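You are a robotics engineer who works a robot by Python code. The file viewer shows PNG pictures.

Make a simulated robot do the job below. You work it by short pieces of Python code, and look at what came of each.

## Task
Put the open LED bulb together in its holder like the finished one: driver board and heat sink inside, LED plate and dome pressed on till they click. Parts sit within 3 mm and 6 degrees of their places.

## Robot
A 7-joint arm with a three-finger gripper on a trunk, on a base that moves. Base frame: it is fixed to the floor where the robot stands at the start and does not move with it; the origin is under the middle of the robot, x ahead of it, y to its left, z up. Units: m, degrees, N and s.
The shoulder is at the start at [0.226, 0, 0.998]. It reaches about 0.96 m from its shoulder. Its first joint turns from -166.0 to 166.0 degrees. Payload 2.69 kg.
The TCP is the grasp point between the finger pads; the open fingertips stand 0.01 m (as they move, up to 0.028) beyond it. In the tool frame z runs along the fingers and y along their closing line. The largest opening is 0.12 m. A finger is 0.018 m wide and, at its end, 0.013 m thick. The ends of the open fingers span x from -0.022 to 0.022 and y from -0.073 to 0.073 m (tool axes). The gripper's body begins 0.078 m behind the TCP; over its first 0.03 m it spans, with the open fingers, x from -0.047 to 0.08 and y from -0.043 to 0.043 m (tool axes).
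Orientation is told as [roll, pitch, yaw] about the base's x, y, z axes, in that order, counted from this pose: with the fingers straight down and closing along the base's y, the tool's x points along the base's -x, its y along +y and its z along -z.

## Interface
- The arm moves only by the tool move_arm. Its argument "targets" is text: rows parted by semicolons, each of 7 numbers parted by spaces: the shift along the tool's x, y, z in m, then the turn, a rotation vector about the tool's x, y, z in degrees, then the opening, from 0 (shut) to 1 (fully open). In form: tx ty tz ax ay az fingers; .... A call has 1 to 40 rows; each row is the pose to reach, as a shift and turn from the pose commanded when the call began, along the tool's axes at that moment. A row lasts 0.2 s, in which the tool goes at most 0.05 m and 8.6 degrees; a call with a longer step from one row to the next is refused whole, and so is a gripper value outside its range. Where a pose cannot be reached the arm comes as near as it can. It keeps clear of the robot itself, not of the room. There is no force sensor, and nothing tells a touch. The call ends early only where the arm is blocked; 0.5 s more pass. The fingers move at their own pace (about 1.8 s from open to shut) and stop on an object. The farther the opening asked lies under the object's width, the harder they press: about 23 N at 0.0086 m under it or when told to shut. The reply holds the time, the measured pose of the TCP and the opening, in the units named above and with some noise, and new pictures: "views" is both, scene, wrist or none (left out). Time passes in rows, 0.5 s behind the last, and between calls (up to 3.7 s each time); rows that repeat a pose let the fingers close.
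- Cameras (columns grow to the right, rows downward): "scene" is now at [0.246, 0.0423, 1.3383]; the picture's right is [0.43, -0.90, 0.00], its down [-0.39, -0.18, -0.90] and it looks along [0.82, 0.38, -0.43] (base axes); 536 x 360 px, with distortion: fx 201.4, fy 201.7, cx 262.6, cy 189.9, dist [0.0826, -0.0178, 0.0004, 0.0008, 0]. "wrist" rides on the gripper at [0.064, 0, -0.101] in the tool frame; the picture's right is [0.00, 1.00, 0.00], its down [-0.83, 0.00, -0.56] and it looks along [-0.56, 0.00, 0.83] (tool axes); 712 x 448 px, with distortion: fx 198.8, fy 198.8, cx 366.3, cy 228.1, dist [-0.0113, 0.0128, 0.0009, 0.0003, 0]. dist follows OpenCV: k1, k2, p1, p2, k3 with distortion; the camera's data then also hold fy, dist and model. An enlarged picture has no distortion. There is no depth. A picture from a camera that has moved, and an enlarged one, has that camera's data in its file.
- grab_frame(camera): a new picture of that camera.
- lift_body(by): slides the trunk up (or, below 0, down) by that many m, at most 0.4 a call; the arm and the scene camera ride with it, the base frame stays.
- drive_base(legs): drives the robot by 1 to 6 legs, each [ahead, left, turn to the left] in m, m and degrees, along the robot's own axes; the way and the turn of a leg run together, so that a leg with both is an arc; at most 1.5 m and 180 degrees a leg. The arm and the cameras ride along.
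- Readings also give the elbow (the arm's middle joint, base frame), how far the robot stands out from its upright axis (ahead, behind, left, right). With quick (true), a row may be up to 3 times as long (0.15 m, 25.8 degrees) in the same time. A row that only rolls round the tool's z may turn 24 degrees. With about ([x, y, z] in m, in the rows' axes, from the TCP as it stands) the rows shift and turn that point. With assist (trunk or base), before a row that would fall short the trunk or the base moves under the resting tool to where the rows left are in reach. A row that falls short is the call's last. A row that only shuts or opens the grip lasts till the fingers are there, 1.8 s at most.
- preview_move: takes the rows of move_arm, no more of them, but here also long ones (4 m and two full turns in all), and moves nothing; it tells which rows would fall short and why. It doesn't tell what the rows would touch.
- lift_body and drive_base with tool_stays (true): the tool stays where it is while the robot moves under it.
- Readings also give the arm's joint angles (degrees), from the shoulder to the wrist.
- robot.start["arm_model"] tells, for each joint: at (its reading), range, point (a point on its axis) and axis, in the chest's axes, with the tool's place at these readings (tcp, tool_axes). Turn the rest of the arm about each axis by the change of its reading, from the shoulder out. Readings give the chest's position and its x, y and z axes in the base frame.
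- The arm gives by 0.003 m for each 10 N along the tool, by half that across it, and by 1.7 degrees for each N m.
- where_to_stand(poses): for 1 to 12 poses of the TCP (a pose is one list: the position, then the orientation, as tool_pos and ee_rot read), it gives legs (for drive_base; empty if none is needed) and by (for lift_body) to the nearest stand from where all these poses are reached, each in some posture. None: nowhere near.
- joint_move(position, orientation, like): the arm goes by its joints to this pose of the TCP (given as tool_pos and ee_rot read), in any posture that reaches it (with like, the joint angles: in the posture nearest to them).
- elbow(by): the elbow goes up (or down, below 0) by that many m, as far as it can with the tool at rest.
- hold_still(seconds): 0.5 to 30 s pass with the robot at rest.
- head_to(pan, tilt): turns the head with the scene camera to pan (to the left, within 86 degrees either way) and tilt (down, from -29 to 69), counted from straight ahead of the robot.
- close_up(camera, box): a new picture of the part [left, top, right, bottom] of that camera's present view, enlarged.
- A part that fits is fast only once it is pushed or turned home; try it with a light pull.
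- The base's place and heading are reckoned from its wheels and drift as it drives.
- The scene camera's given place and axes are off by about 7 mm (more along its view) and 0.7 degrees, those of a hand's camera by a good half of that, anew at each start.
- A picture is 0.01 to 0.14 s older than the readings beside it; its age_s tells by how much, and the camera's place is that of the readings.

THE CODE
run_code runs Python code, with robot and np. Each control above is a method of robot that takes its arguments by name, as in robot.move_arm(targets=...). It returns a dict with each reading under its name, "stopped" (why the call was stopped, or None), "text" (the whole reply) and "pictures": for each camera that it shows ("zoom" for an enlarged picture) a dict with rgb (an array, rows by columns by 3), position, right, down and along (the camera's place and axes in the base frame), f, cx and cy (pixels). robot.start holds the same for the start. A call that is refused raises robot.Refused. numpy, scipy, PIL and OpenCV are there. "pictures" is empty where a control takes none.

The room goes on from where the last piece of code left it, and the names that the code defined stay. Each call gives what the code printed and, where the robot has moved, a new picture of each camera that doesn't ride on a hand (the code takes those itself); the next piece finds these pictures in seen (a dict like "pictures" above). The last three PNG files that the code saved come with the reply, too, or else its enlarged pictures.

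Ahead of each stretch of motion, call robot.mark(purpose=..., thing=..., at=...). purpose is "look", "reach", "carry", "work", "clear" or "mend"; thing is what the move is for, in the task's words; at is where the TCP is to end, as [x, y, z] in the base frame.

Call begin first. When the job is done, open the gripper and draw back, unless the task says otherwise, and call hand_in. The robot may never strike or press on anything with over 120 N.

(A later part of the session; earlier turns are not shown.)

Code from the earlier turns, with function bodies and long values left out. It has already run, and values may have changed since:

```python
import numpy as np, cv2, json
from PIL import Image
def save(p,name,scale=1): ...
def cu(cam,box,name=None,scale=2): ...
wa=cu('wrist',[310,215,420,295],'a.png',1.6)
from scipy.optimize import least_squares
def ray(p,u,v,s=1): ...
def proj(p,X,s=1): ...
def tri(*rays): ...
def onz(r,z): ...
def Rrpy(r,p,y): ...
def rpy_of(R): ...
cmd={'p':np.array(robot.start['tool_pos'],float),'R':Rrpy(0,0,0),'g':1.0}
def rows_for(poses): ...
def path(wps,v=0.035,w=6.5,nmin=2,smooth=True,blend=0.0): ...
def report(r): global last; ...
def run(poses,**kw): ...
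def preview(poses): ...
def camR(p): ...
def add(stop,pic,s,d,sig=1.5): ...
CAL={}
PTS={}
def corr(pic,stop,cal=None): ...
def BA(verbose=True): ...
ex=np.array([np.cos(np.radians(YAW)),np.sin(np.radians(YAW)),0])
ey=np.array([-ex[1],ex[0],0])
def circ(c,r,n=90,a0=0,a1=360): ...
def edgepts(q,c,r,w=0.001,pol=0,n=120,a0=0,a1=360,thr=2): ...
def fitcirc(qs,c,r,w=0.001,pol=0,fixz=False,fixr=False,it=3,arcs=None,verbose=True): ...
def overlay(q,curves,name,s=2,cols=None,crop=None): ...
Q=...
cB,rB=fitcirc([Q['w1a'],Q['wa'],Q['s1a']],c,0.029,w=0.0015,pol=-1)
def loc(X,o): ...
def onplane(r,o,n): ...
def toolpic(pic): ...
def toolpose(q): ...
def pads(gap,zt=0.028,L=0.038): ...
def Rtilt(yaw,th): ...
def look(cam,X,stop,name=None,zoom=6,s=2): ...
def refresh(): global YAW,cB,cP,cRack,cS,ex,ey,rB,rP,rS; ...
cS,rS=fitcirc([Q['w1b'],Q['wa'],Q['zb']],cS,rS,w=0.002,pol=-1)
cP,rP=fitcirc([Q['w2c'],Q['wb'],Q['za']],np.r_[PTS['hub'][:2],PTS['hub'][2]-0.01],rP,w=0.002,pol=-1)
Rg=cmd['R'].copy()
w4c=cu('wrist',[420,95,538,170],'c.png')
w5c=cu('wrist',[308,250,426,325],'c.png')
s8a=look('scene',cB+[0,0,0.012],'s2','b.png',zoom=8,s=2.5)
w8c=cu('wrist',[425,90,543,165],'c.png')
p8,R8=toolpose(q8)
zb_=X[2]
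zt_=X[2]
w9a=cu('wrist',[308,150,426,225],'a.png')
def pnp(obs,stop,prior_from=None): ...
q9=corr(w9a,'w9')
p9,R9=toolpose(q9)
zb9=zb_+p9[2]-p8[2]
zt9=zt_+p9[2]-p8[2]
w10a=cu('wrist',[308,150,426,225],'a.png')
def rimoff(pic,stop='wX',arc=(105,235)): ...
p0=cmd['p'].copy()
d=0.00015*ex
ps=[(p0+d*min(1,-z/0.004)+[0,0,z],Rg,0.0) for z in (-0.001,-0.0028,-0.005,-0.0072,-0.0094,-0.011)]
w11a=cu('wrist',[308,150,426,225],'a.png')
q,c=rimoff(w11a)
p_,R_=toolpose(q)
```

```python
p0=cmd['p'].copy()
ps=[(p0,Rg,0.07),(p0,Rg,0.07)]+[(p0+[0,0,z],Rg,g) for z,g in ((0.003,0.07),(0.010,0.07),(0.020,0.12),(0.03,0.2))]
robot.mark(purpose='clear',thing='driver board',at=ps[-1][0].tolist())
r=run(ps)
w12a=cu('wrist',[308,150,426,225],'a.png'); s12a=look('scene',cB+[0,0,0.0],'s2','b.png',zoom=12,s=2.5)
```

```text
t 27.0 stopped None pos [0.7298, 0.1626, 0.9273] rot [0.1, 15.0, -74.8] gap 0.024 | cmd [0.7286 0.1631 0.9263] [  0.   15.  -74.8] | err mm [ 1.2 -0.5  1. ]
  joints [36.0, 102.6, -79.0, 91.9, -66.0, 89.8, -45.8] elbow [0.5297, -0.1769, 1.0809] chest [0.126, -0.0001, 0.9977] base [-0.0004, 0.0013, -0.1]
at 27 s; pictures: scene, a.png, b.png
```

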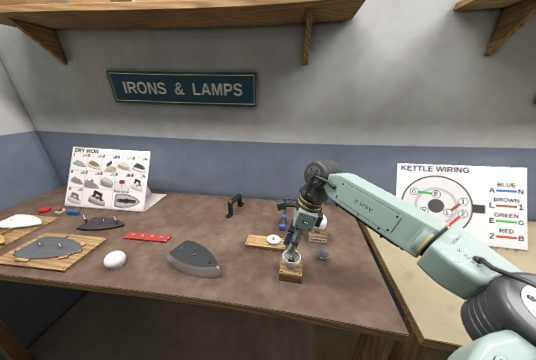

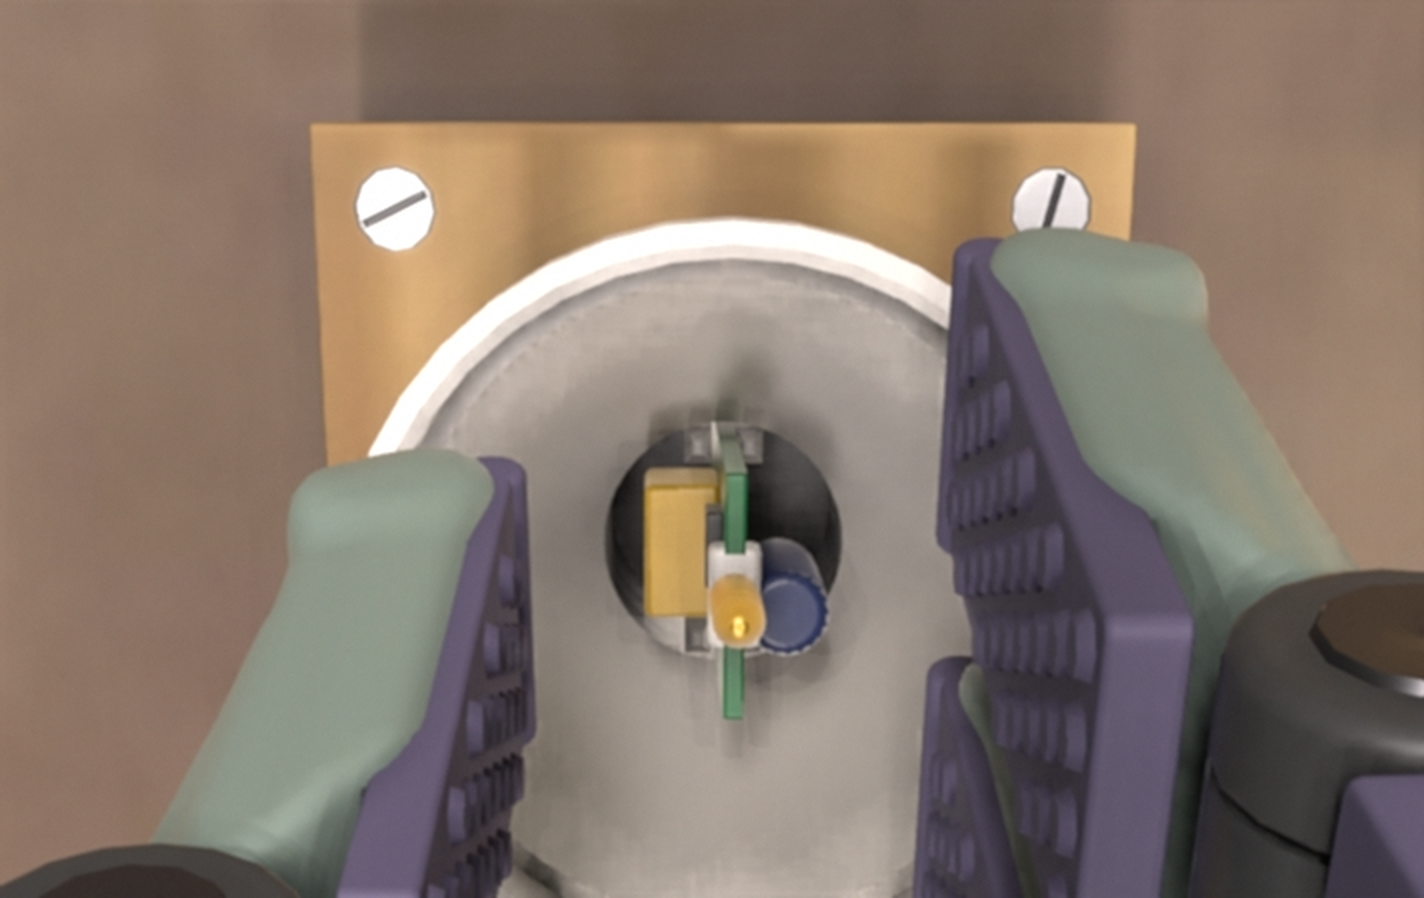

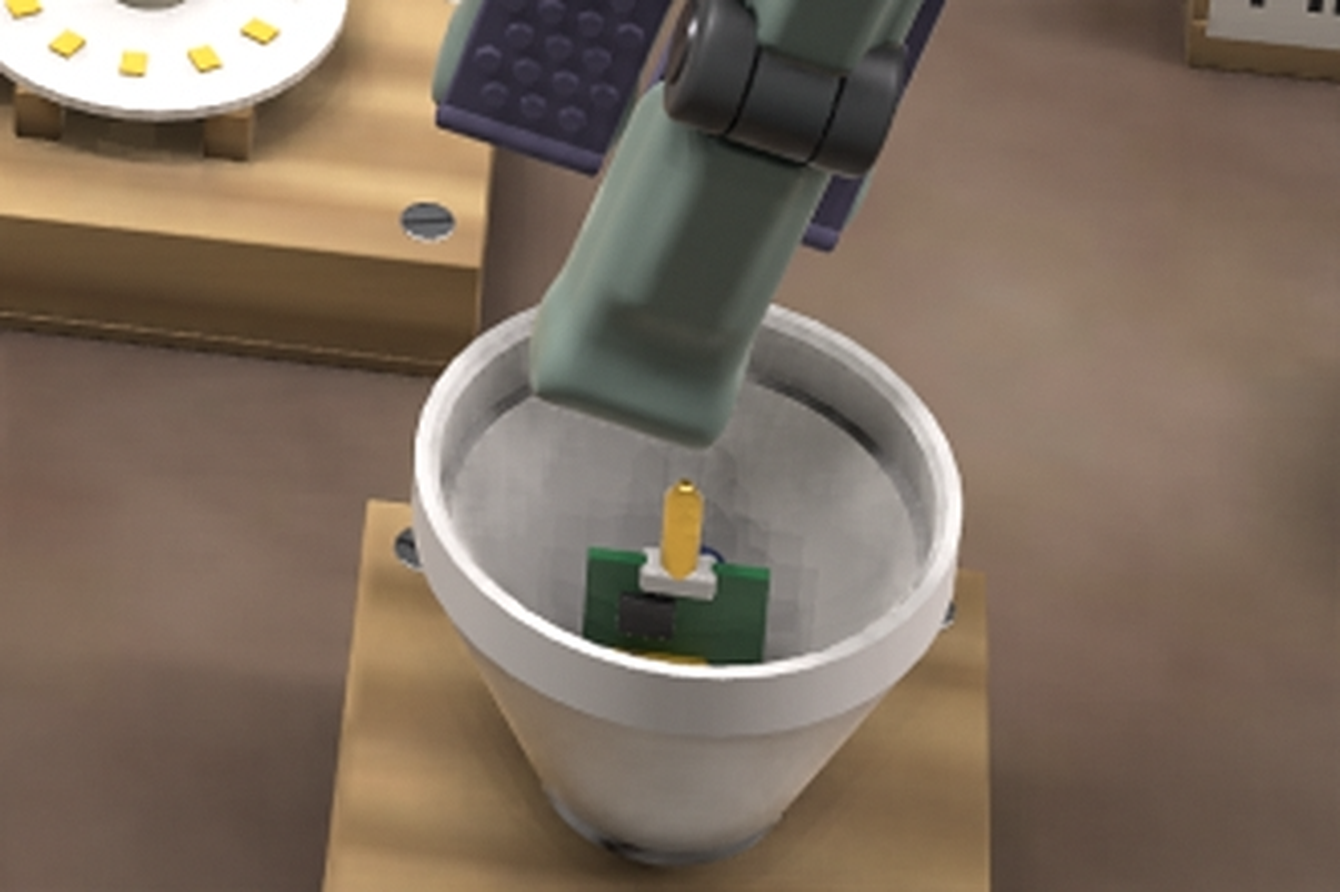

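```python
pnp([(w12a,2,dict(hNL=(395,208),hFL=(1051,207),cNL=(310,124),cFL=(1137,125)))],'w12')
pnp([(s12a,2.5,dict(sNR=(428,221),cFL=(367,502),cFR=(987,574)))],'s12')
q=corr(w12a,'w12'); qs=corr(s12a,'s12')
for nm,a,b in (('pin',(738,628),(685,483)),('TL',(736,473),(588,550)),('TR',(733,718),(770,572))):
    X,e=tri(ray(q,*a,2),ray(qs,*b,2.5)); print(nm,loc(X,cB),e*1000)
Q['wa']=corr(wa,'w0')
cS,rS=fitcirc([Q['w1b'],Q['wa'],Q['zb']],cS,rS,w=0.002,pol=-1)
cP,rP=fitcirc([Q['w2c'],Q['wb'],Q['za'],corr(w4c,'w4')],np.r_[PTS['hub'][:2],PTS['hub'][2]-0.009],rP,w=0.002,pol=-1)
print('hub',PTS['hub'],'table',PTS['spot1'][2])
cHub,rHub=fitcirc([corr(w8c,'w8'),Q['w2c'],corr(w5c,'w5')],PTS['hub'],0.0068,w=0.0008)
fitcirc([corr(w8c,'w8'),Q['w2c'],corr(w5c,'w5')],PTS['hub'],0.0033,w=0.0008,pol=1)
fitcirc([Q['w1b'],Q['wa'],Q['zb']],np.r_[cS[:2],PTS['spot1'][2]],0.0125,w=0.002,fixz=True)
# finished bulb
sF=look('scene',np.array([0.955,0.10,0.86]),'s2','a.png',zoom=10,s=2.5)
print('fin holder screws',[onz(ray(corr(s8a,'s8'),1054,98,2.5),PTS['hNL'][2])])
```

```text
w12 [-0.32 -0.04 -0.06] [ 0.   -0.02 -0.01] max res 1.55
s12 [-0.07  0.01  0.32] [ 0.   -0.01  0.  ] max res 1.52
pin [  0.61   0.08 868.93] 0.0230561940338264
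TL [  0.63   9.75 857.97] 0.004204507850569686
TR [  0.5   -9.46 857.96] 0.10361662781847182
c [0.8444 0.0803 0.8173] r mm 24.03 n [120, 114, 116] med res 0.071
c [0.8349 0.2639 0.8252] r mm 25.63 n [94, 118, 120, 120] med res 0.047
hub [0.8349 0.2639 0.8342] table 0.7969246028592027
c [0.8349 0.2639 0.8341] r mm 6.5 n [111, 104, 113] med res 0.045
c [0.8349 0.2639 0.8341] r mm 3.14 n [120, 120, 120] med res 0.024
c [0.8442 0.0804 0.7969] r mm 12.35 n [77, 56, 36] med res 0.142
fin holder screws [array([0.9163, 0.1385, 0.8288])]
at 27 s; pictures: a.png
```

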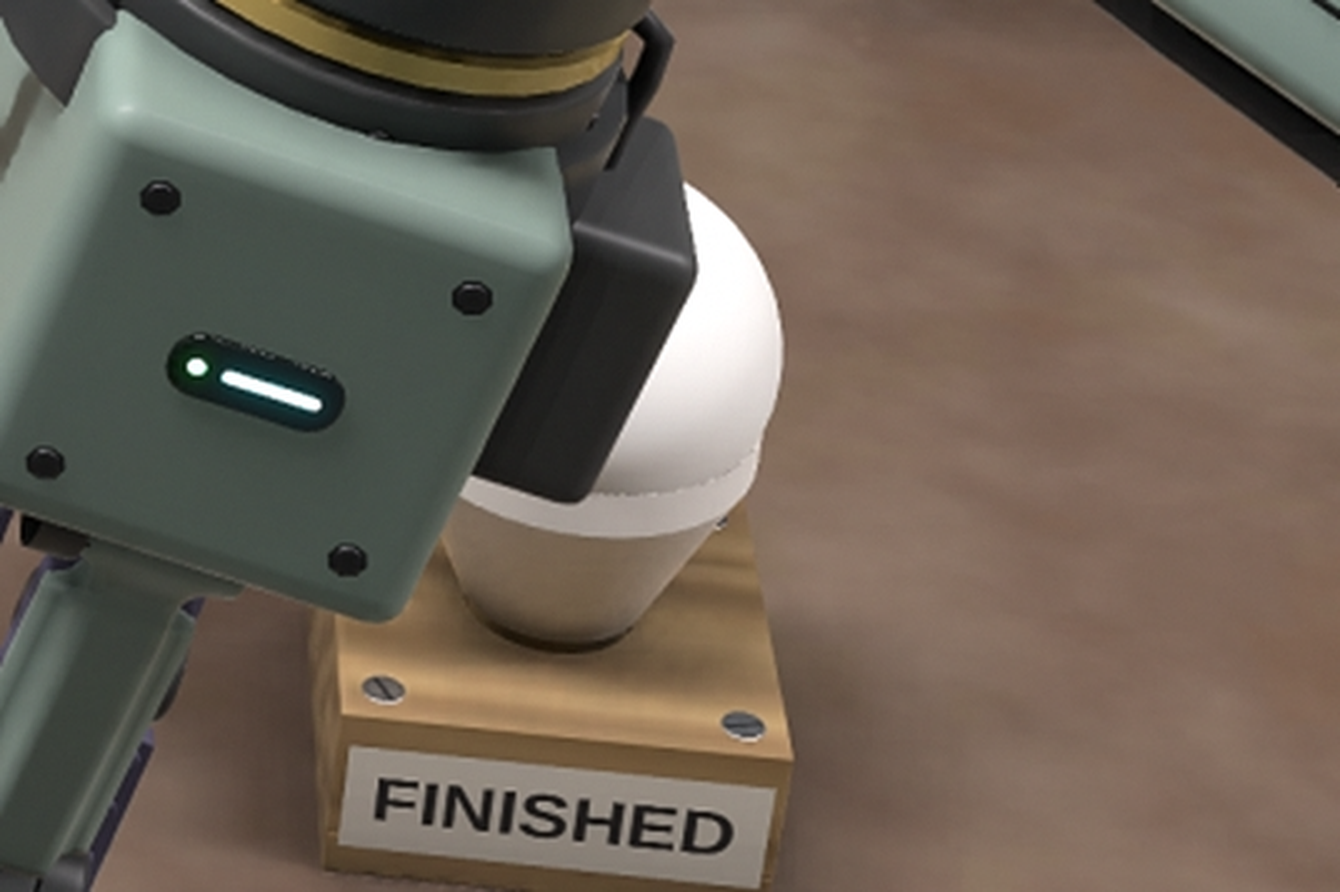

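```python
OFF=np.array([0.0020,0.0,-0.0022])
Rv=Rrpy(0,0,-74.8)
def ztip(g): return 0.028-(0.058-np.sqrt(0.058**2-((g-0.036)/2)**2))
print([round(ztip(g)*1000,1) for g in (0.004,0.015,0.042,0.048,0.06,0.12)])
gS=np.r_[cS[:2],cS[2]-0.0035+ztip(0.048)]-OFF; print(gS)
p0=cmd['p'].copy()
ps=path([(np.r_[p0[:2]+0.5*(gS[:2]-p0[:2]),0.93],Rv,0.53),(gS+[0,0,0.04],Rv,0.53),(gS,Rv,0.53)],v=0.026,blend=0.025)
for p,R,g in ps: print(p.round(3),rpy_of(R).round(1),round(g,2))
robot.mark(purpose='reach',thing='heat sink',at=gS.tolist())
r=run(ps)
w13a=look('wrist',cS,'w13','a.png',zoom=5); s13a=look('scene',cS+[0,0,0.005],'s12','b.png',zoom=10,s=2.5)
```

```text
[np.float64(25.7), np.float64(27.0), np.float64(27.9), np.float64(27.7), np.float64(26.7), np.float64(10.0)]
[0.8424 0.0803 0.8437]
[0.735 0.159 0.927] [  0.   13.4 -74.8] 0.24
[0.753 0.146 0.928] [ -0.    8.7 -74.8] 0.34
[0.774 0.13  0.928] [ -0.    2.9 -74.8] 0.47
[0.794 0.115 0.922] [  0.    0.  -74.8] 0.53
[0.813 0.102 0.908] [  0.    0.  -74.8] 0.53
[0.83  0.089 0.892] [  0.    0.  -74.8] 0.53
[0.84  0.082 0.872] [  0.    0.  -74.8] 0.53
[0.842 0.08  0.851] [  0.    0.  -74.8] 0.53
[0.842 0.08  0.844] [  0.    0.  -74.8] 0.53
t 29.2 stopped None pos [0.8422, 0.0804, 0.8432] rot [0.0, 0.0, -74.8] gap 0.0641 | cmd [0.8424 0.0803 0.8437] [  0.    0.  -74.8] | err mm [-0.2  0.1 -0.5]
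  joints [28.5, 100.6, -91.8, 71.2, -79.4, 91.7, -62.4] elbow [0.5539, -0.1353, 1.0597] chest [0.126, -0.0001, 0.9977] base [-0.0004, 0.0013, -0.1]
at 29 s; pictures: scene, a.png, b.png
```

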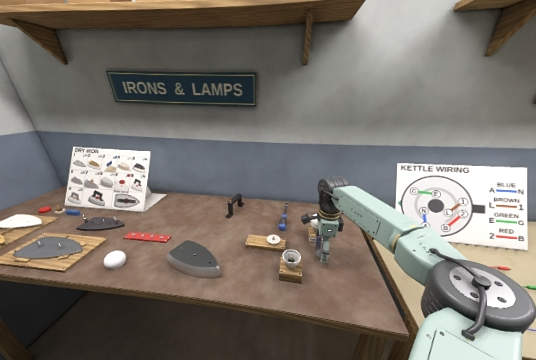

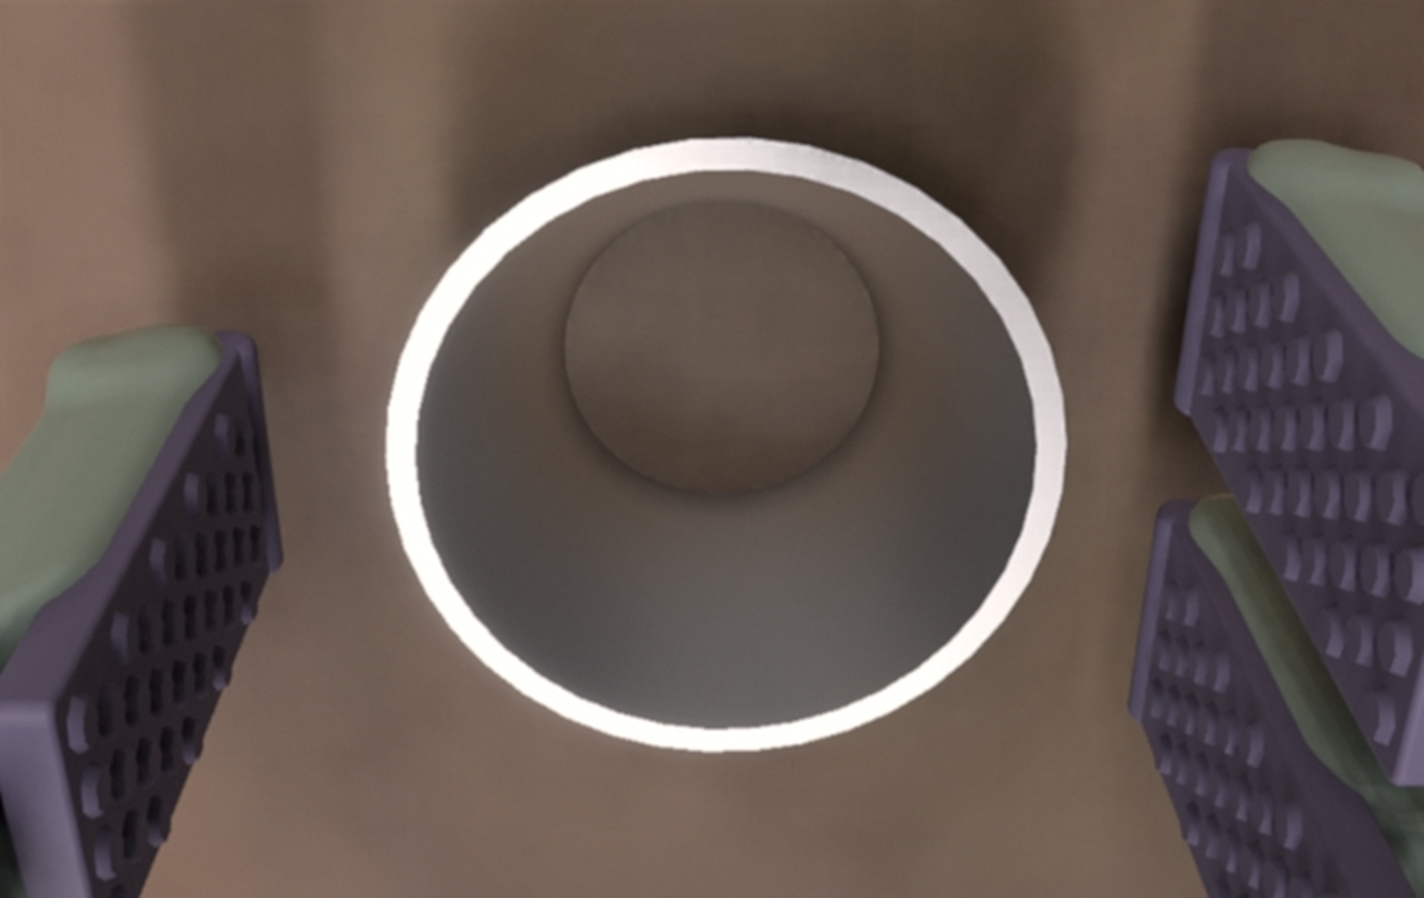

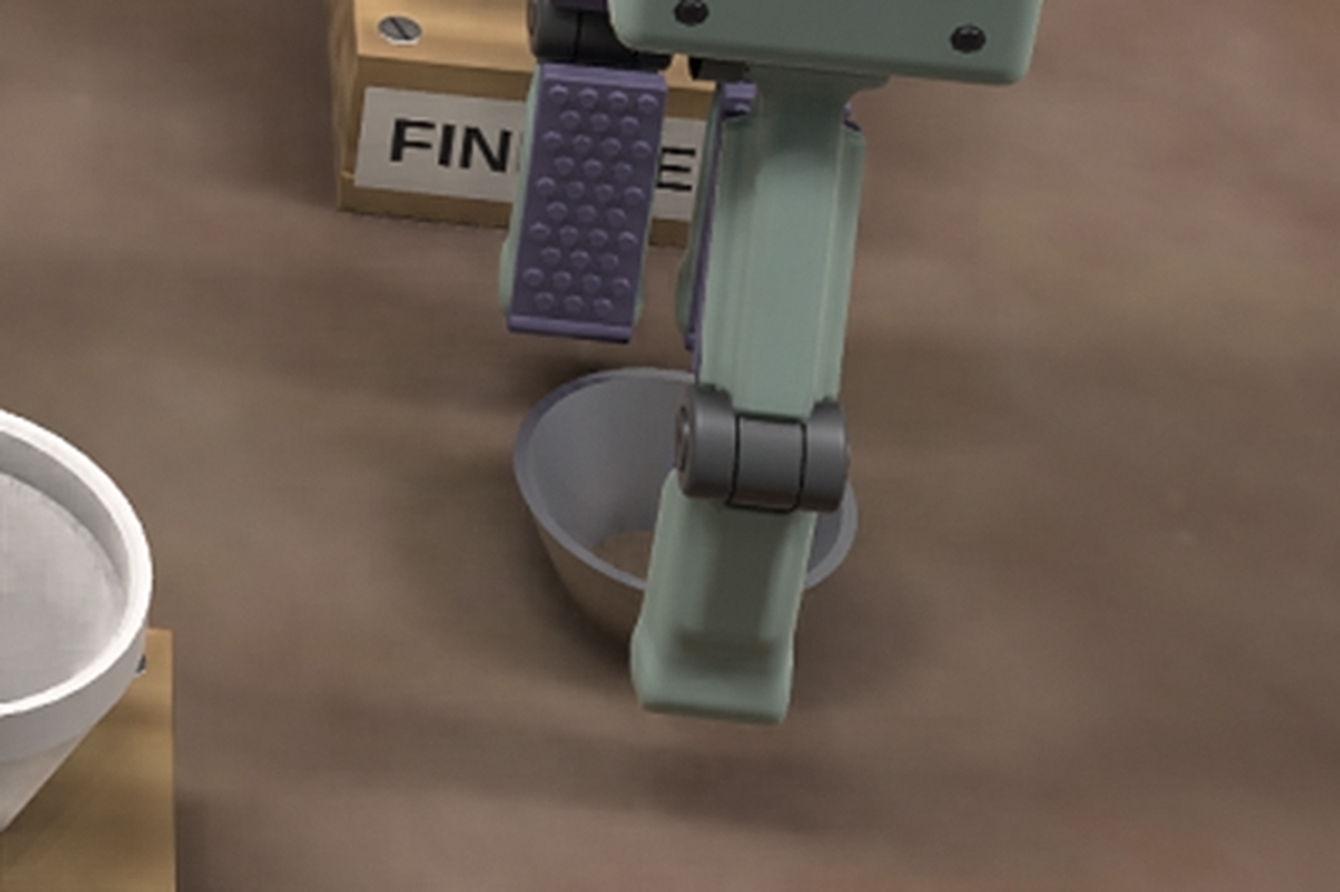

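```python
q=corr(w13a,'w13'); p_,R_=toolpose(q); print(p_,rpy_of(R_),(p_-cmd['p'])*1000)
c,_=fitcirc([q],cS,rS,w=0.002,pol=-1,fixr=True); print('sink in tool',R_.T@(c-p_)*1000)
c,rr=fitcirc([q],cS,rS,w=0.002,pol=-1,fixz=True); print('sink in tool',R_.T@(c-p_)*1000)
fitcirc([q],cS,0.0219,w=0.001,pol=1,fixz=True)
qs=corr(s13a,'s12')
for a,b in (((1214,152),(506,331)),((1175,412),(631,341))):
    X,e=tri(ray(q,*a,2),ray(qs,*b,2.5)); print(loc(X,cS),e*1000,R_.T@(X-p_)*1000)
fitcirc([qs],cS,rS,w=0.001,fixz=True,fixr=True,arcs=[(30,150)])
```

```text
[0.8444 0.0798 0.8416] [  0.2811  -0.2283 -74.674 ] [ 1.9907 -0.5042 -2.0714]
c [0.845  0.0797 0.8181] r mm 24.03 n [120] med res 0.023
sink in tool [-0.1843  0.4406 23.461 ]
c [0.8451 0.0792 0.8173] r mm 24.19 n [120] med res 0.023
sink in tool [-0.6169  0.4551 24.3226]
c [0.8451 0.0793 0.8173] r mm 22.06 n [120] med res 0.023
[ 32.46  22.04 814.61] 0.8136933454767163 [22.5515 32.5271 27.0403]
[ 32.02   3.87 815.83] 0.8647275263814092 [ 4.3757 32.0478 25.8914]
c [0.8446 0.0805 0.8173] r mm 24.03 n [112] med res 0.047
at 29 s; pictures: none, as the robot has not moved
```

```python
p0=cmd['p']+0.0003*ex
gs=0.32
ps=[(p0,Rv,0.45),(p0,Rv,gs),(p0,Rv,gs)]+[(p0+[0,0,z],Rv,gs) for z in (0.001,0.004,0.008,0.012)]
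robot.mark(purpose='carry',thing='heat sink',at=ps[-1][0].tolist())
r=run(ps)
w14a=look('wrist',cS+[0,0,0.012],'w14','a.png',zoom=5); s14a=look('scene',cS+[0,0,0.005],'s12','b.png',zoom=10,s=2.5)
q=corr(w14a,'w14'); p_,R_=toolpose(q)
c,_=fitcirc([q],cS+[0,0,0.012],0.0219,w=0.001,pol=1,fixr=True); print('sink in tool',R_.T@(c-p_)*1000)
```

```text
t 31.8 stopped None pos [0.8421, 0.0802, 0.8556] rot [0.0, 0.0, -74.8] gap 0.0468 | cmd [0.8427 0.0804 0.8557] [  0.    0.  -74.8] | err mm [-0.6 -0.2 -0.1]
  joints [28.2, 101.5, -91.2, 70.4, -78.8, 92.7, -62.8] elbow [0.5555, -0.1371, 1.0669] chest [0.126, -0.0001, 0.9977] base [-0.0004, 0.0013, -0.1]
c [0.8439 0.0792 0.8292] r mm 21.9 n [120] med res 0.023
sink in tool [-0.1561  0.2076 24.597 ]
at 32 s; pictures: scene, a.png, b.png
```

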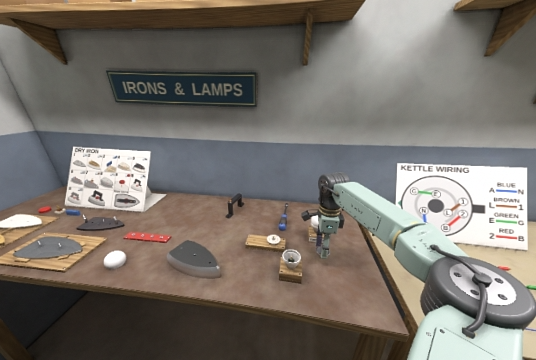

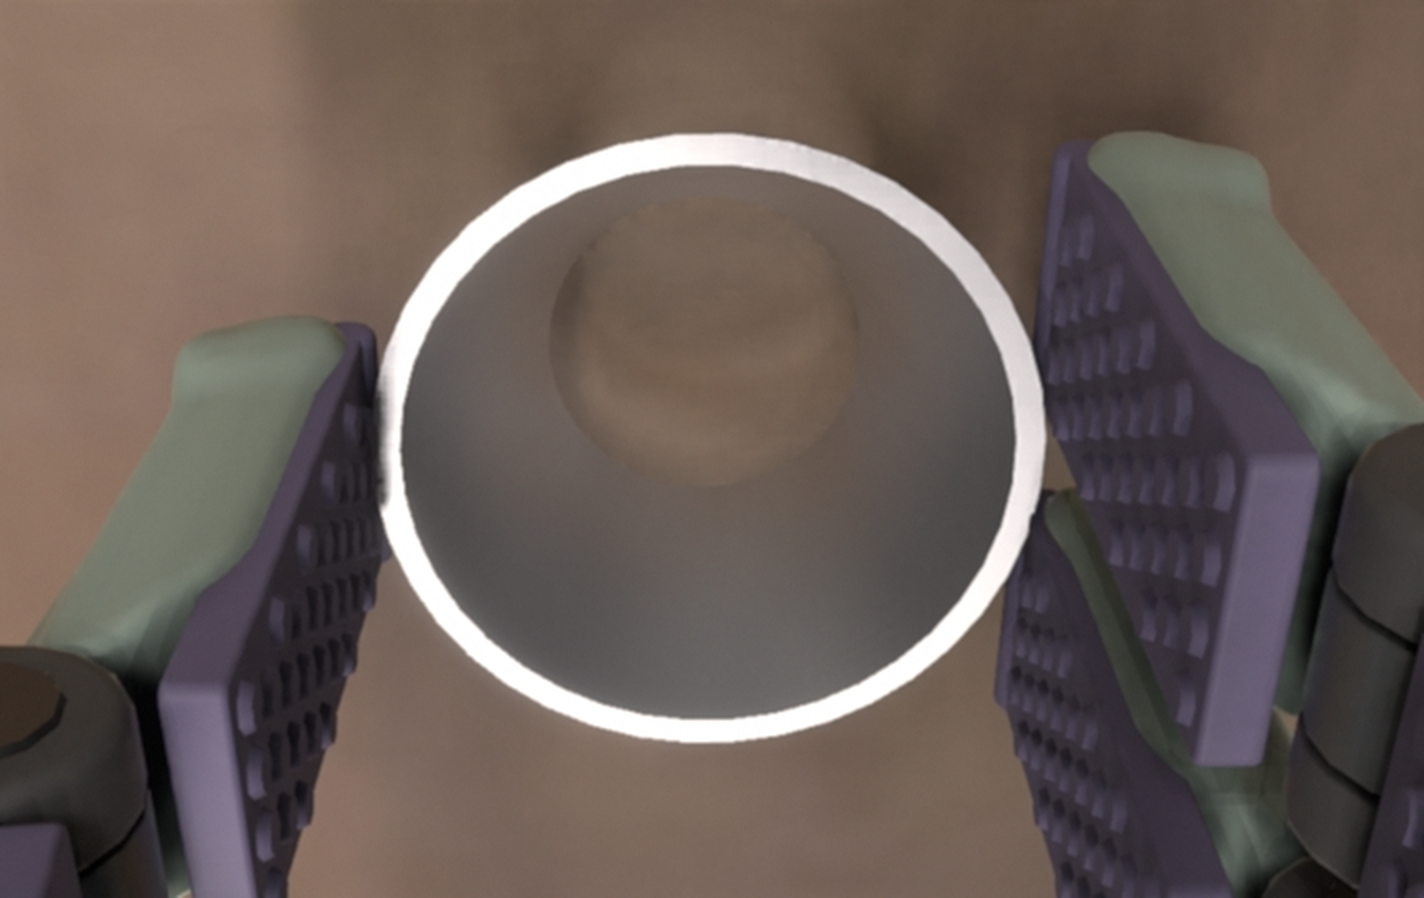

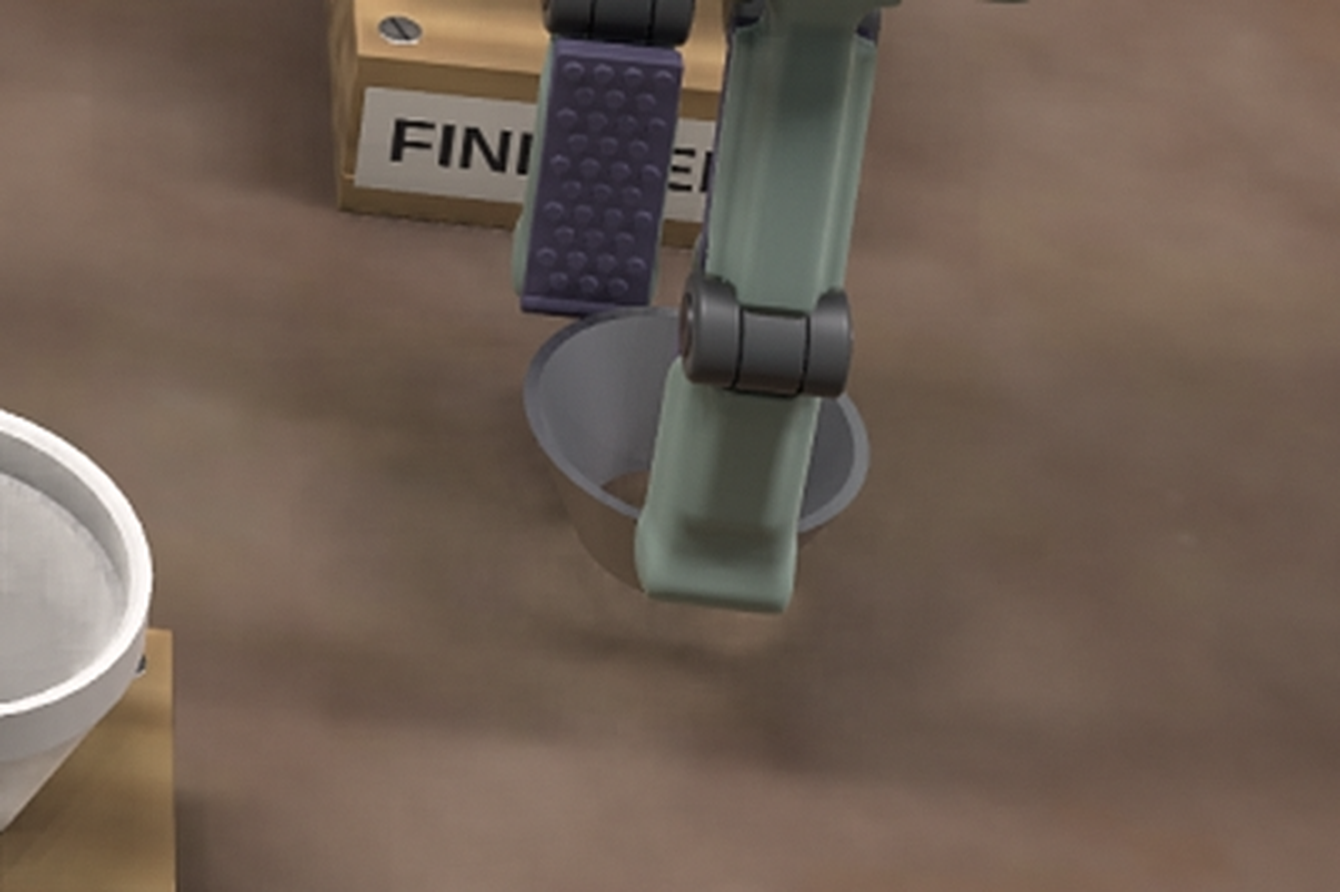

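```python
p0=cmd['p'].copy(); OFF=np.array([0.0020,0.0,-0.0022])
tB=np.r_[cB[:2],0.906]-OFF; sh=np.r_[tB[:2]-p0[:2],0]
ps=path([(p0+0.05*sh+[0,0,0.04],None,None),(np.r_[(p0+0.45*sh)[:2],0.937],None,None),(np.r_[tB[:2],0.934],None,None),(tB,None,None)],v=0.019,blend=0.016)
for p,R,g in ps: print(p.round(4),np.linalg.norm(p[:2]-tB[:2]).round(4))
robot.mark(purpose='carry',thing='heat sink',at=tB.tolist())
r=run(ps)
w15a=cu('wrist',[290,145,450,246],'a.png'); s15a=look('scene',cB,'s12','b.png',zoom=10,s=2.5)
q=corr(w15a,'w15'); p_,R_=toolpose(q)
c,_=fitcirc([q],p_+R_@[0,0,0.0245],0.0219,w=0.001,pol=1,fixr=True); print('sink in tool',R_.T@(c-p_)*1000)
c2,_=fitcirc([q],cB,rB,w=0.0015,pol=-1,fixz=True,fixr=True,arcs=[(60,160)]); print('sink rel body',loc(c,c2), 'tool',loc(p_,c2))
```

```text
[0.8422 0.0807 0.859 ] 0.1395
[0.8408 0.0817 0.869 ] 0.1378
[0.838  0.0838 0.8853] 0.1343
[0.8307 0.0891 0.9005] 0.1253
[0.8189 0.0977 0.9122] 0.1107
[0.8065 0.1067 0.9235] 0.0953
[0.7937 0.1161 0.933 ] 0.0795
[0.7793 0.1265 0.9364] 0.0617
[0.7639 0.1377 0.9357] 0.0427
[0.7486 0.1489 0.9349] 0.0237
[0.7352 0.1587 0.9318] 0.0071
[0.7295 0.1628 0.9216] 0.0002
[0.7294 0.1629 0.9116] 0.0
[0.7294 0.1629 0.9082] 0.0
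t 35.0 stopped None pos [0.7295, 0.1622, 0.9097] rot [-0.1, 0.0, -74.9] gap 0.0468 | cmd [0.7294 0.1629 0.9082] [  0.    0.  -74.8] | err mm [ 0.1 -0.7  1.5]
  joints [30.3, 107.7, -85.2, 92.3, -72.1, 93.9, -41.8] elbow [0.5377, -0.1431, 1.1077] chest [0.126, -0.0001, 0.9977] base [-0.0004, 0.0013, -0.1]
c [0.7334 0.1621 0.8809] r mm 21.9 n [120] med res 0.024
sink in tool [-0.1486  0.2186 24.606 ]
c [0.7321 0.1643 0.8706] r mm 28.74 n [117] med res 0.124
sink rel body [  0.68  -2.52 880.89] tool [  0.36  -2.26 905.5 ]
at 35 s; pictures: scene, a.png, b.png
```

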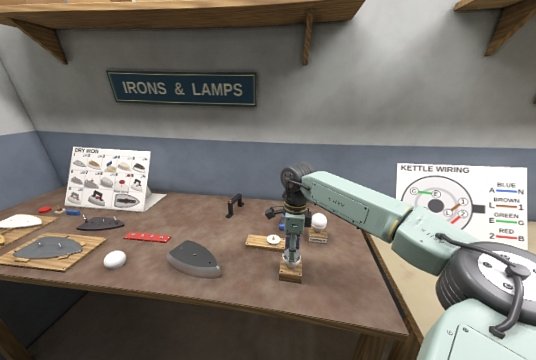

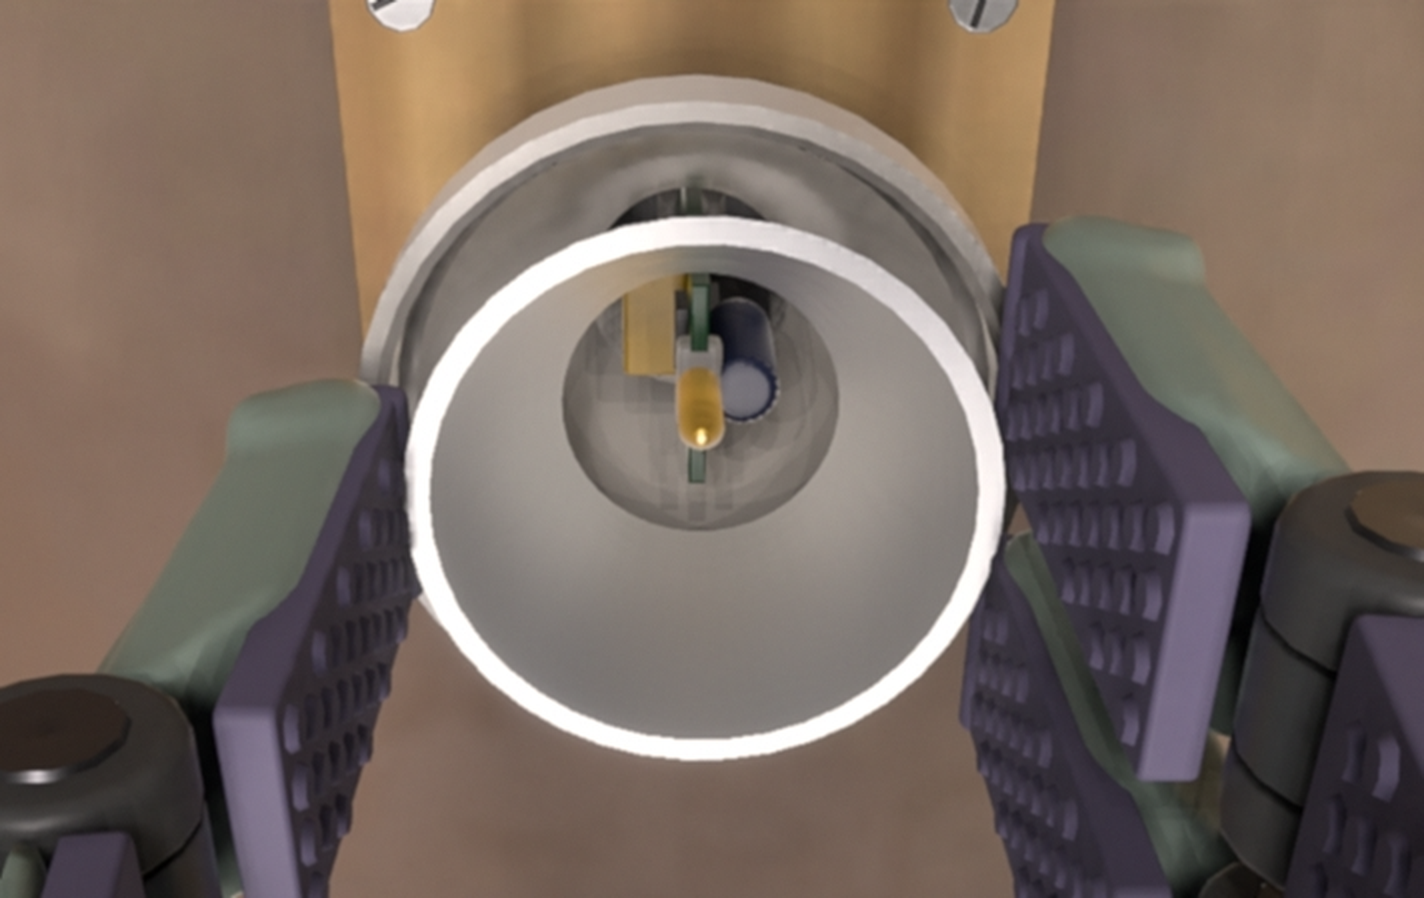

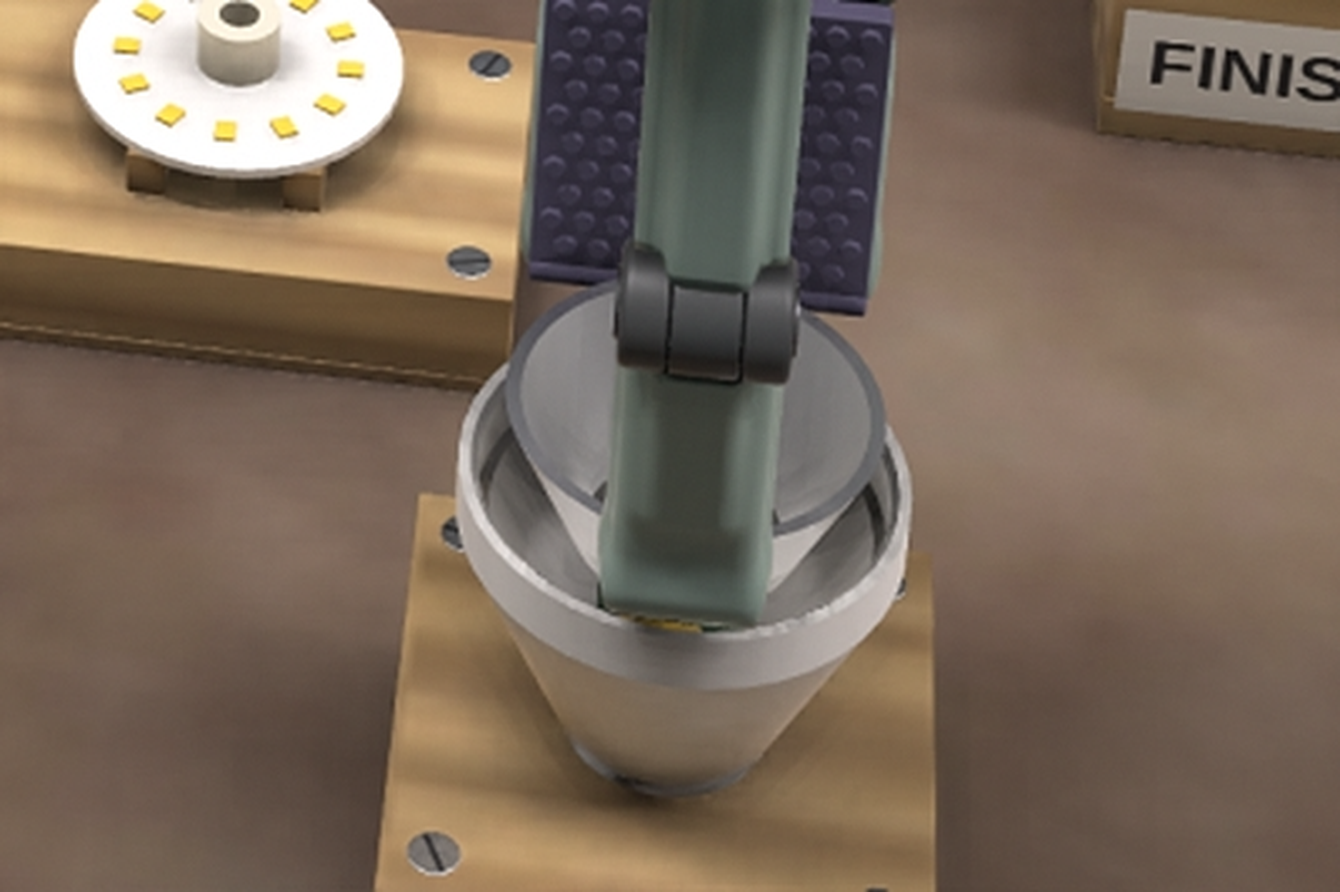

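```python
w15b=cu('wrist',[308,125,426,200],'a.png')
def refine_pts(pic,stop,names,s=2):
    """find holder/rack screws and corners near their predicted places"""
    q=corr(pic,stop); g=cv2.cvtColor(pic['rgb'],cv2.COLOR_RGB2GRAY); out={}
    for n in names:
        uv=proj(q,PTS[n])[0]
        if not(12<uv[0]<g.shape[1]-12 and 12<uv[1]<g.shape[0]-12): continue
        if n[0] in 'cr':
            c=cv2.cornerSubPix(g,np.array([[uv]],np.float32),(9,9),(-1,-1),(3,40,0.01))[0,0]
        else:
            rgb=pic['rgb'].astype(float); m=((rgb[...,0]-rgb[...,2])/(rgb[...,0]+1)<0.22).astype(np.uint8)
            m=cv2.morphologyEx(m,cv2.MORPH_CLOSE,np.ones((3,3),np.uint8))
            k,lab,st,ce=cv2.connectedComponentsWithStats(m); i=1+np.argmin(np.linalg.norm(ce[1:]-uv,axis=1)); c=ce[i]
        out[n]=tuple((np.array(c,float)+0.5)*s-0.5); print(n,'pred',((uv+.5)*s-.5).round(1),'found',np.round(out[n],1))
    return out
d=refine_pts(w15b,'w15',['hNL','hFL','cNL','cFL'])
pnp([(w15b,2,d)],'w15')
q=corr(w15a,'w15'); p_,R_=toolpose(q); print('tool',loc(p_,cB),rpy_of(R_),(p_-cmd['p'])*1000,'sink',loc(p_+R_@[-0.00015,0.0002,0.0245],cB))
pnp([(s15a,2.5,dict(sNR=(468,262),sFR=(489,64),hNL=(433,853),cFL=(419,494),cFR=(933,553)))],'s15')
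qs=corr(s15a,'s15'); c,_=fitcirc([qs],p_+R_@[0,0,0.0245],rS,w=0.001,fixz=True,fixr=True); print('scene says',loc(c,cB))
overlay(q,[circ(cB,rB),circ(cB-[0,0,0.008],rB)],'b.png')
```

```text
hNL pred [311.2 223.3] found [327.6 229.5]
hFL pred [1100.4  226.1] found [1113.   231.9]
cNL pred [205.  116.6] found [221.  123.5]
cFL pred [1207.8  119.1] found [1221.2  126.6]
w15 [-0.85 -0.17 -0.5 ] [ 0.02 -0.05 -0.03] max res 1.21
tool [  0.44  -0.58 905.8 ] [  0.1665  -0.2227 -74.6396] [ 2.5726 -0.4436 -2.4043] sink [  0.71  -0.82 881.3 ]
s15 [-0.08  0.1   0.19] [0.   0.   0.01] max res 1.97
c [0.7324 0.1624 0.8813] r mm 24.03 n [83] med res 0.091
scene says [  0.81  -0.71 881.3 ]
at 35 s; pictures: a.png, b.png
```

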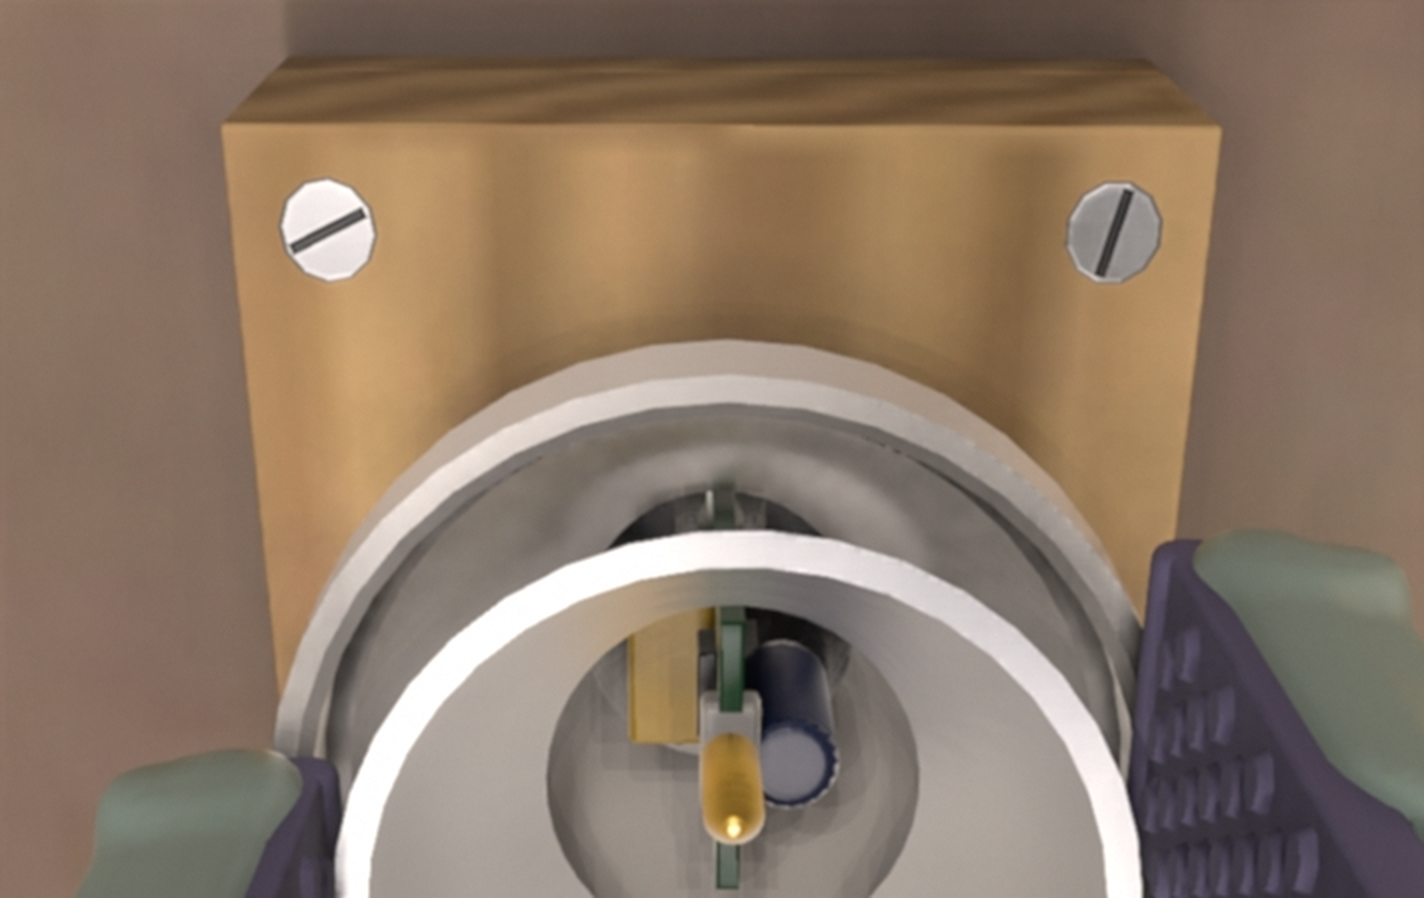

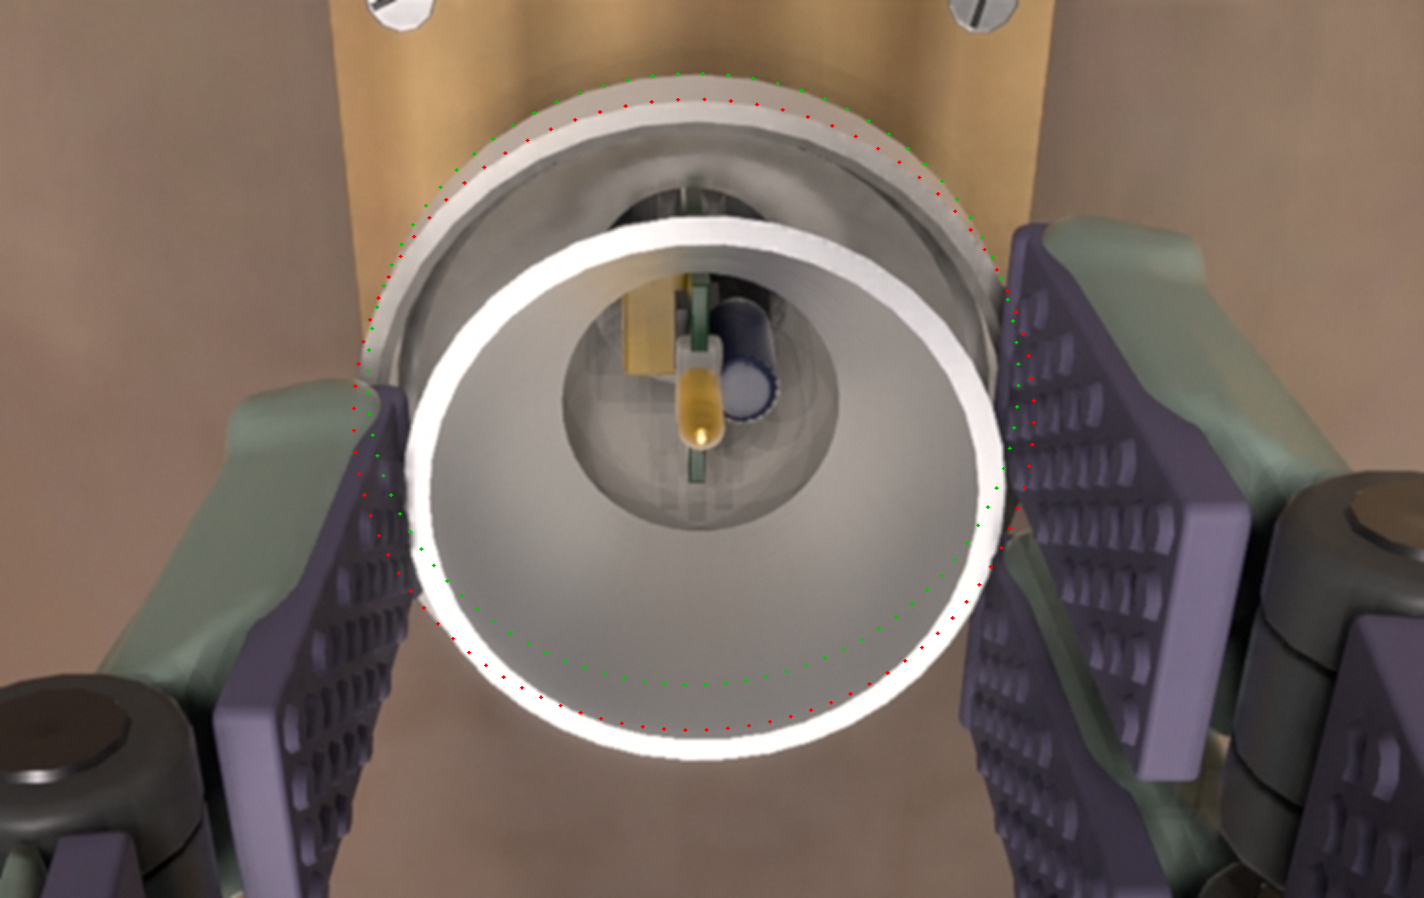

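```python
p0=cmd['p'].copy(); d=-0.00072*ex+0.00077*ey
p1=p0+d+[0,0,-0.0064]
ps=[(p0+d*0.8+[0,0,-0.0012],Rv,gs),(p0+d+[0,0,-0.0035],Rv,gs),(p0+d+[0,0,-0.0055],Rv,gs),(p1,Rv,gs)]
robot.mark(purpose='carry',thing='heat sink',at=p1.tolist())
r=run(ps)
ps=[(p1,Rv,0.46),(p1,Rv,0.46)]+[(p1+[0,0,z],Rv,0.46) for z in (0.004,0.013,0.022)]
robot.mark(purpose='clear',thing='heat sink',at=ps[-1][0].tolist())
r=run(ps)
w16a=look('wrist',cB-[0,0,0.012],'w16','a.png',zoom=5); s16a=look('scene',cB,'s15','b.png',zoom=12,s=2.5)
```

```text
t 36.2 stopped None pos [0.7285, 0.1637, 0.9029] rot [0.0, 0.0, -74.8] gap 0.0468 | cmd [0.7285 0.1634 0.9018] [  0.    0.  -74.8] | err mm [-0.   0.3  1.1]
  joints [30.4, 107.3, -85.6, 92.9, -72.5, 93.4, -41.4] elbow [0.539, -0.142, 1.1047] chest [0.126, -0.0001, 0.9977] base [-0.0004, 0.0013, -0.1]
t 38.0 stopped None pos [0.7283, 0.1632, 0.925] rot [0.0, 0.0, -74.8] gap 0.0547 | cmd [0.7285 0.1634 0.9238] [  0.    0.  -74.8] | err mm [-0.2 -0.2  1.2]
  joints [30.2, 108.8, -84.1, 91.5, -70.9, 95.1, -42.1] elbow [0.5375, -0.1418, 1.1164] chest [0.1259, -0.0001, 0.9977] base [-0.0004, 0.0013, -0.1]
at 38 s; pictures: scene, a.png, b.png
```

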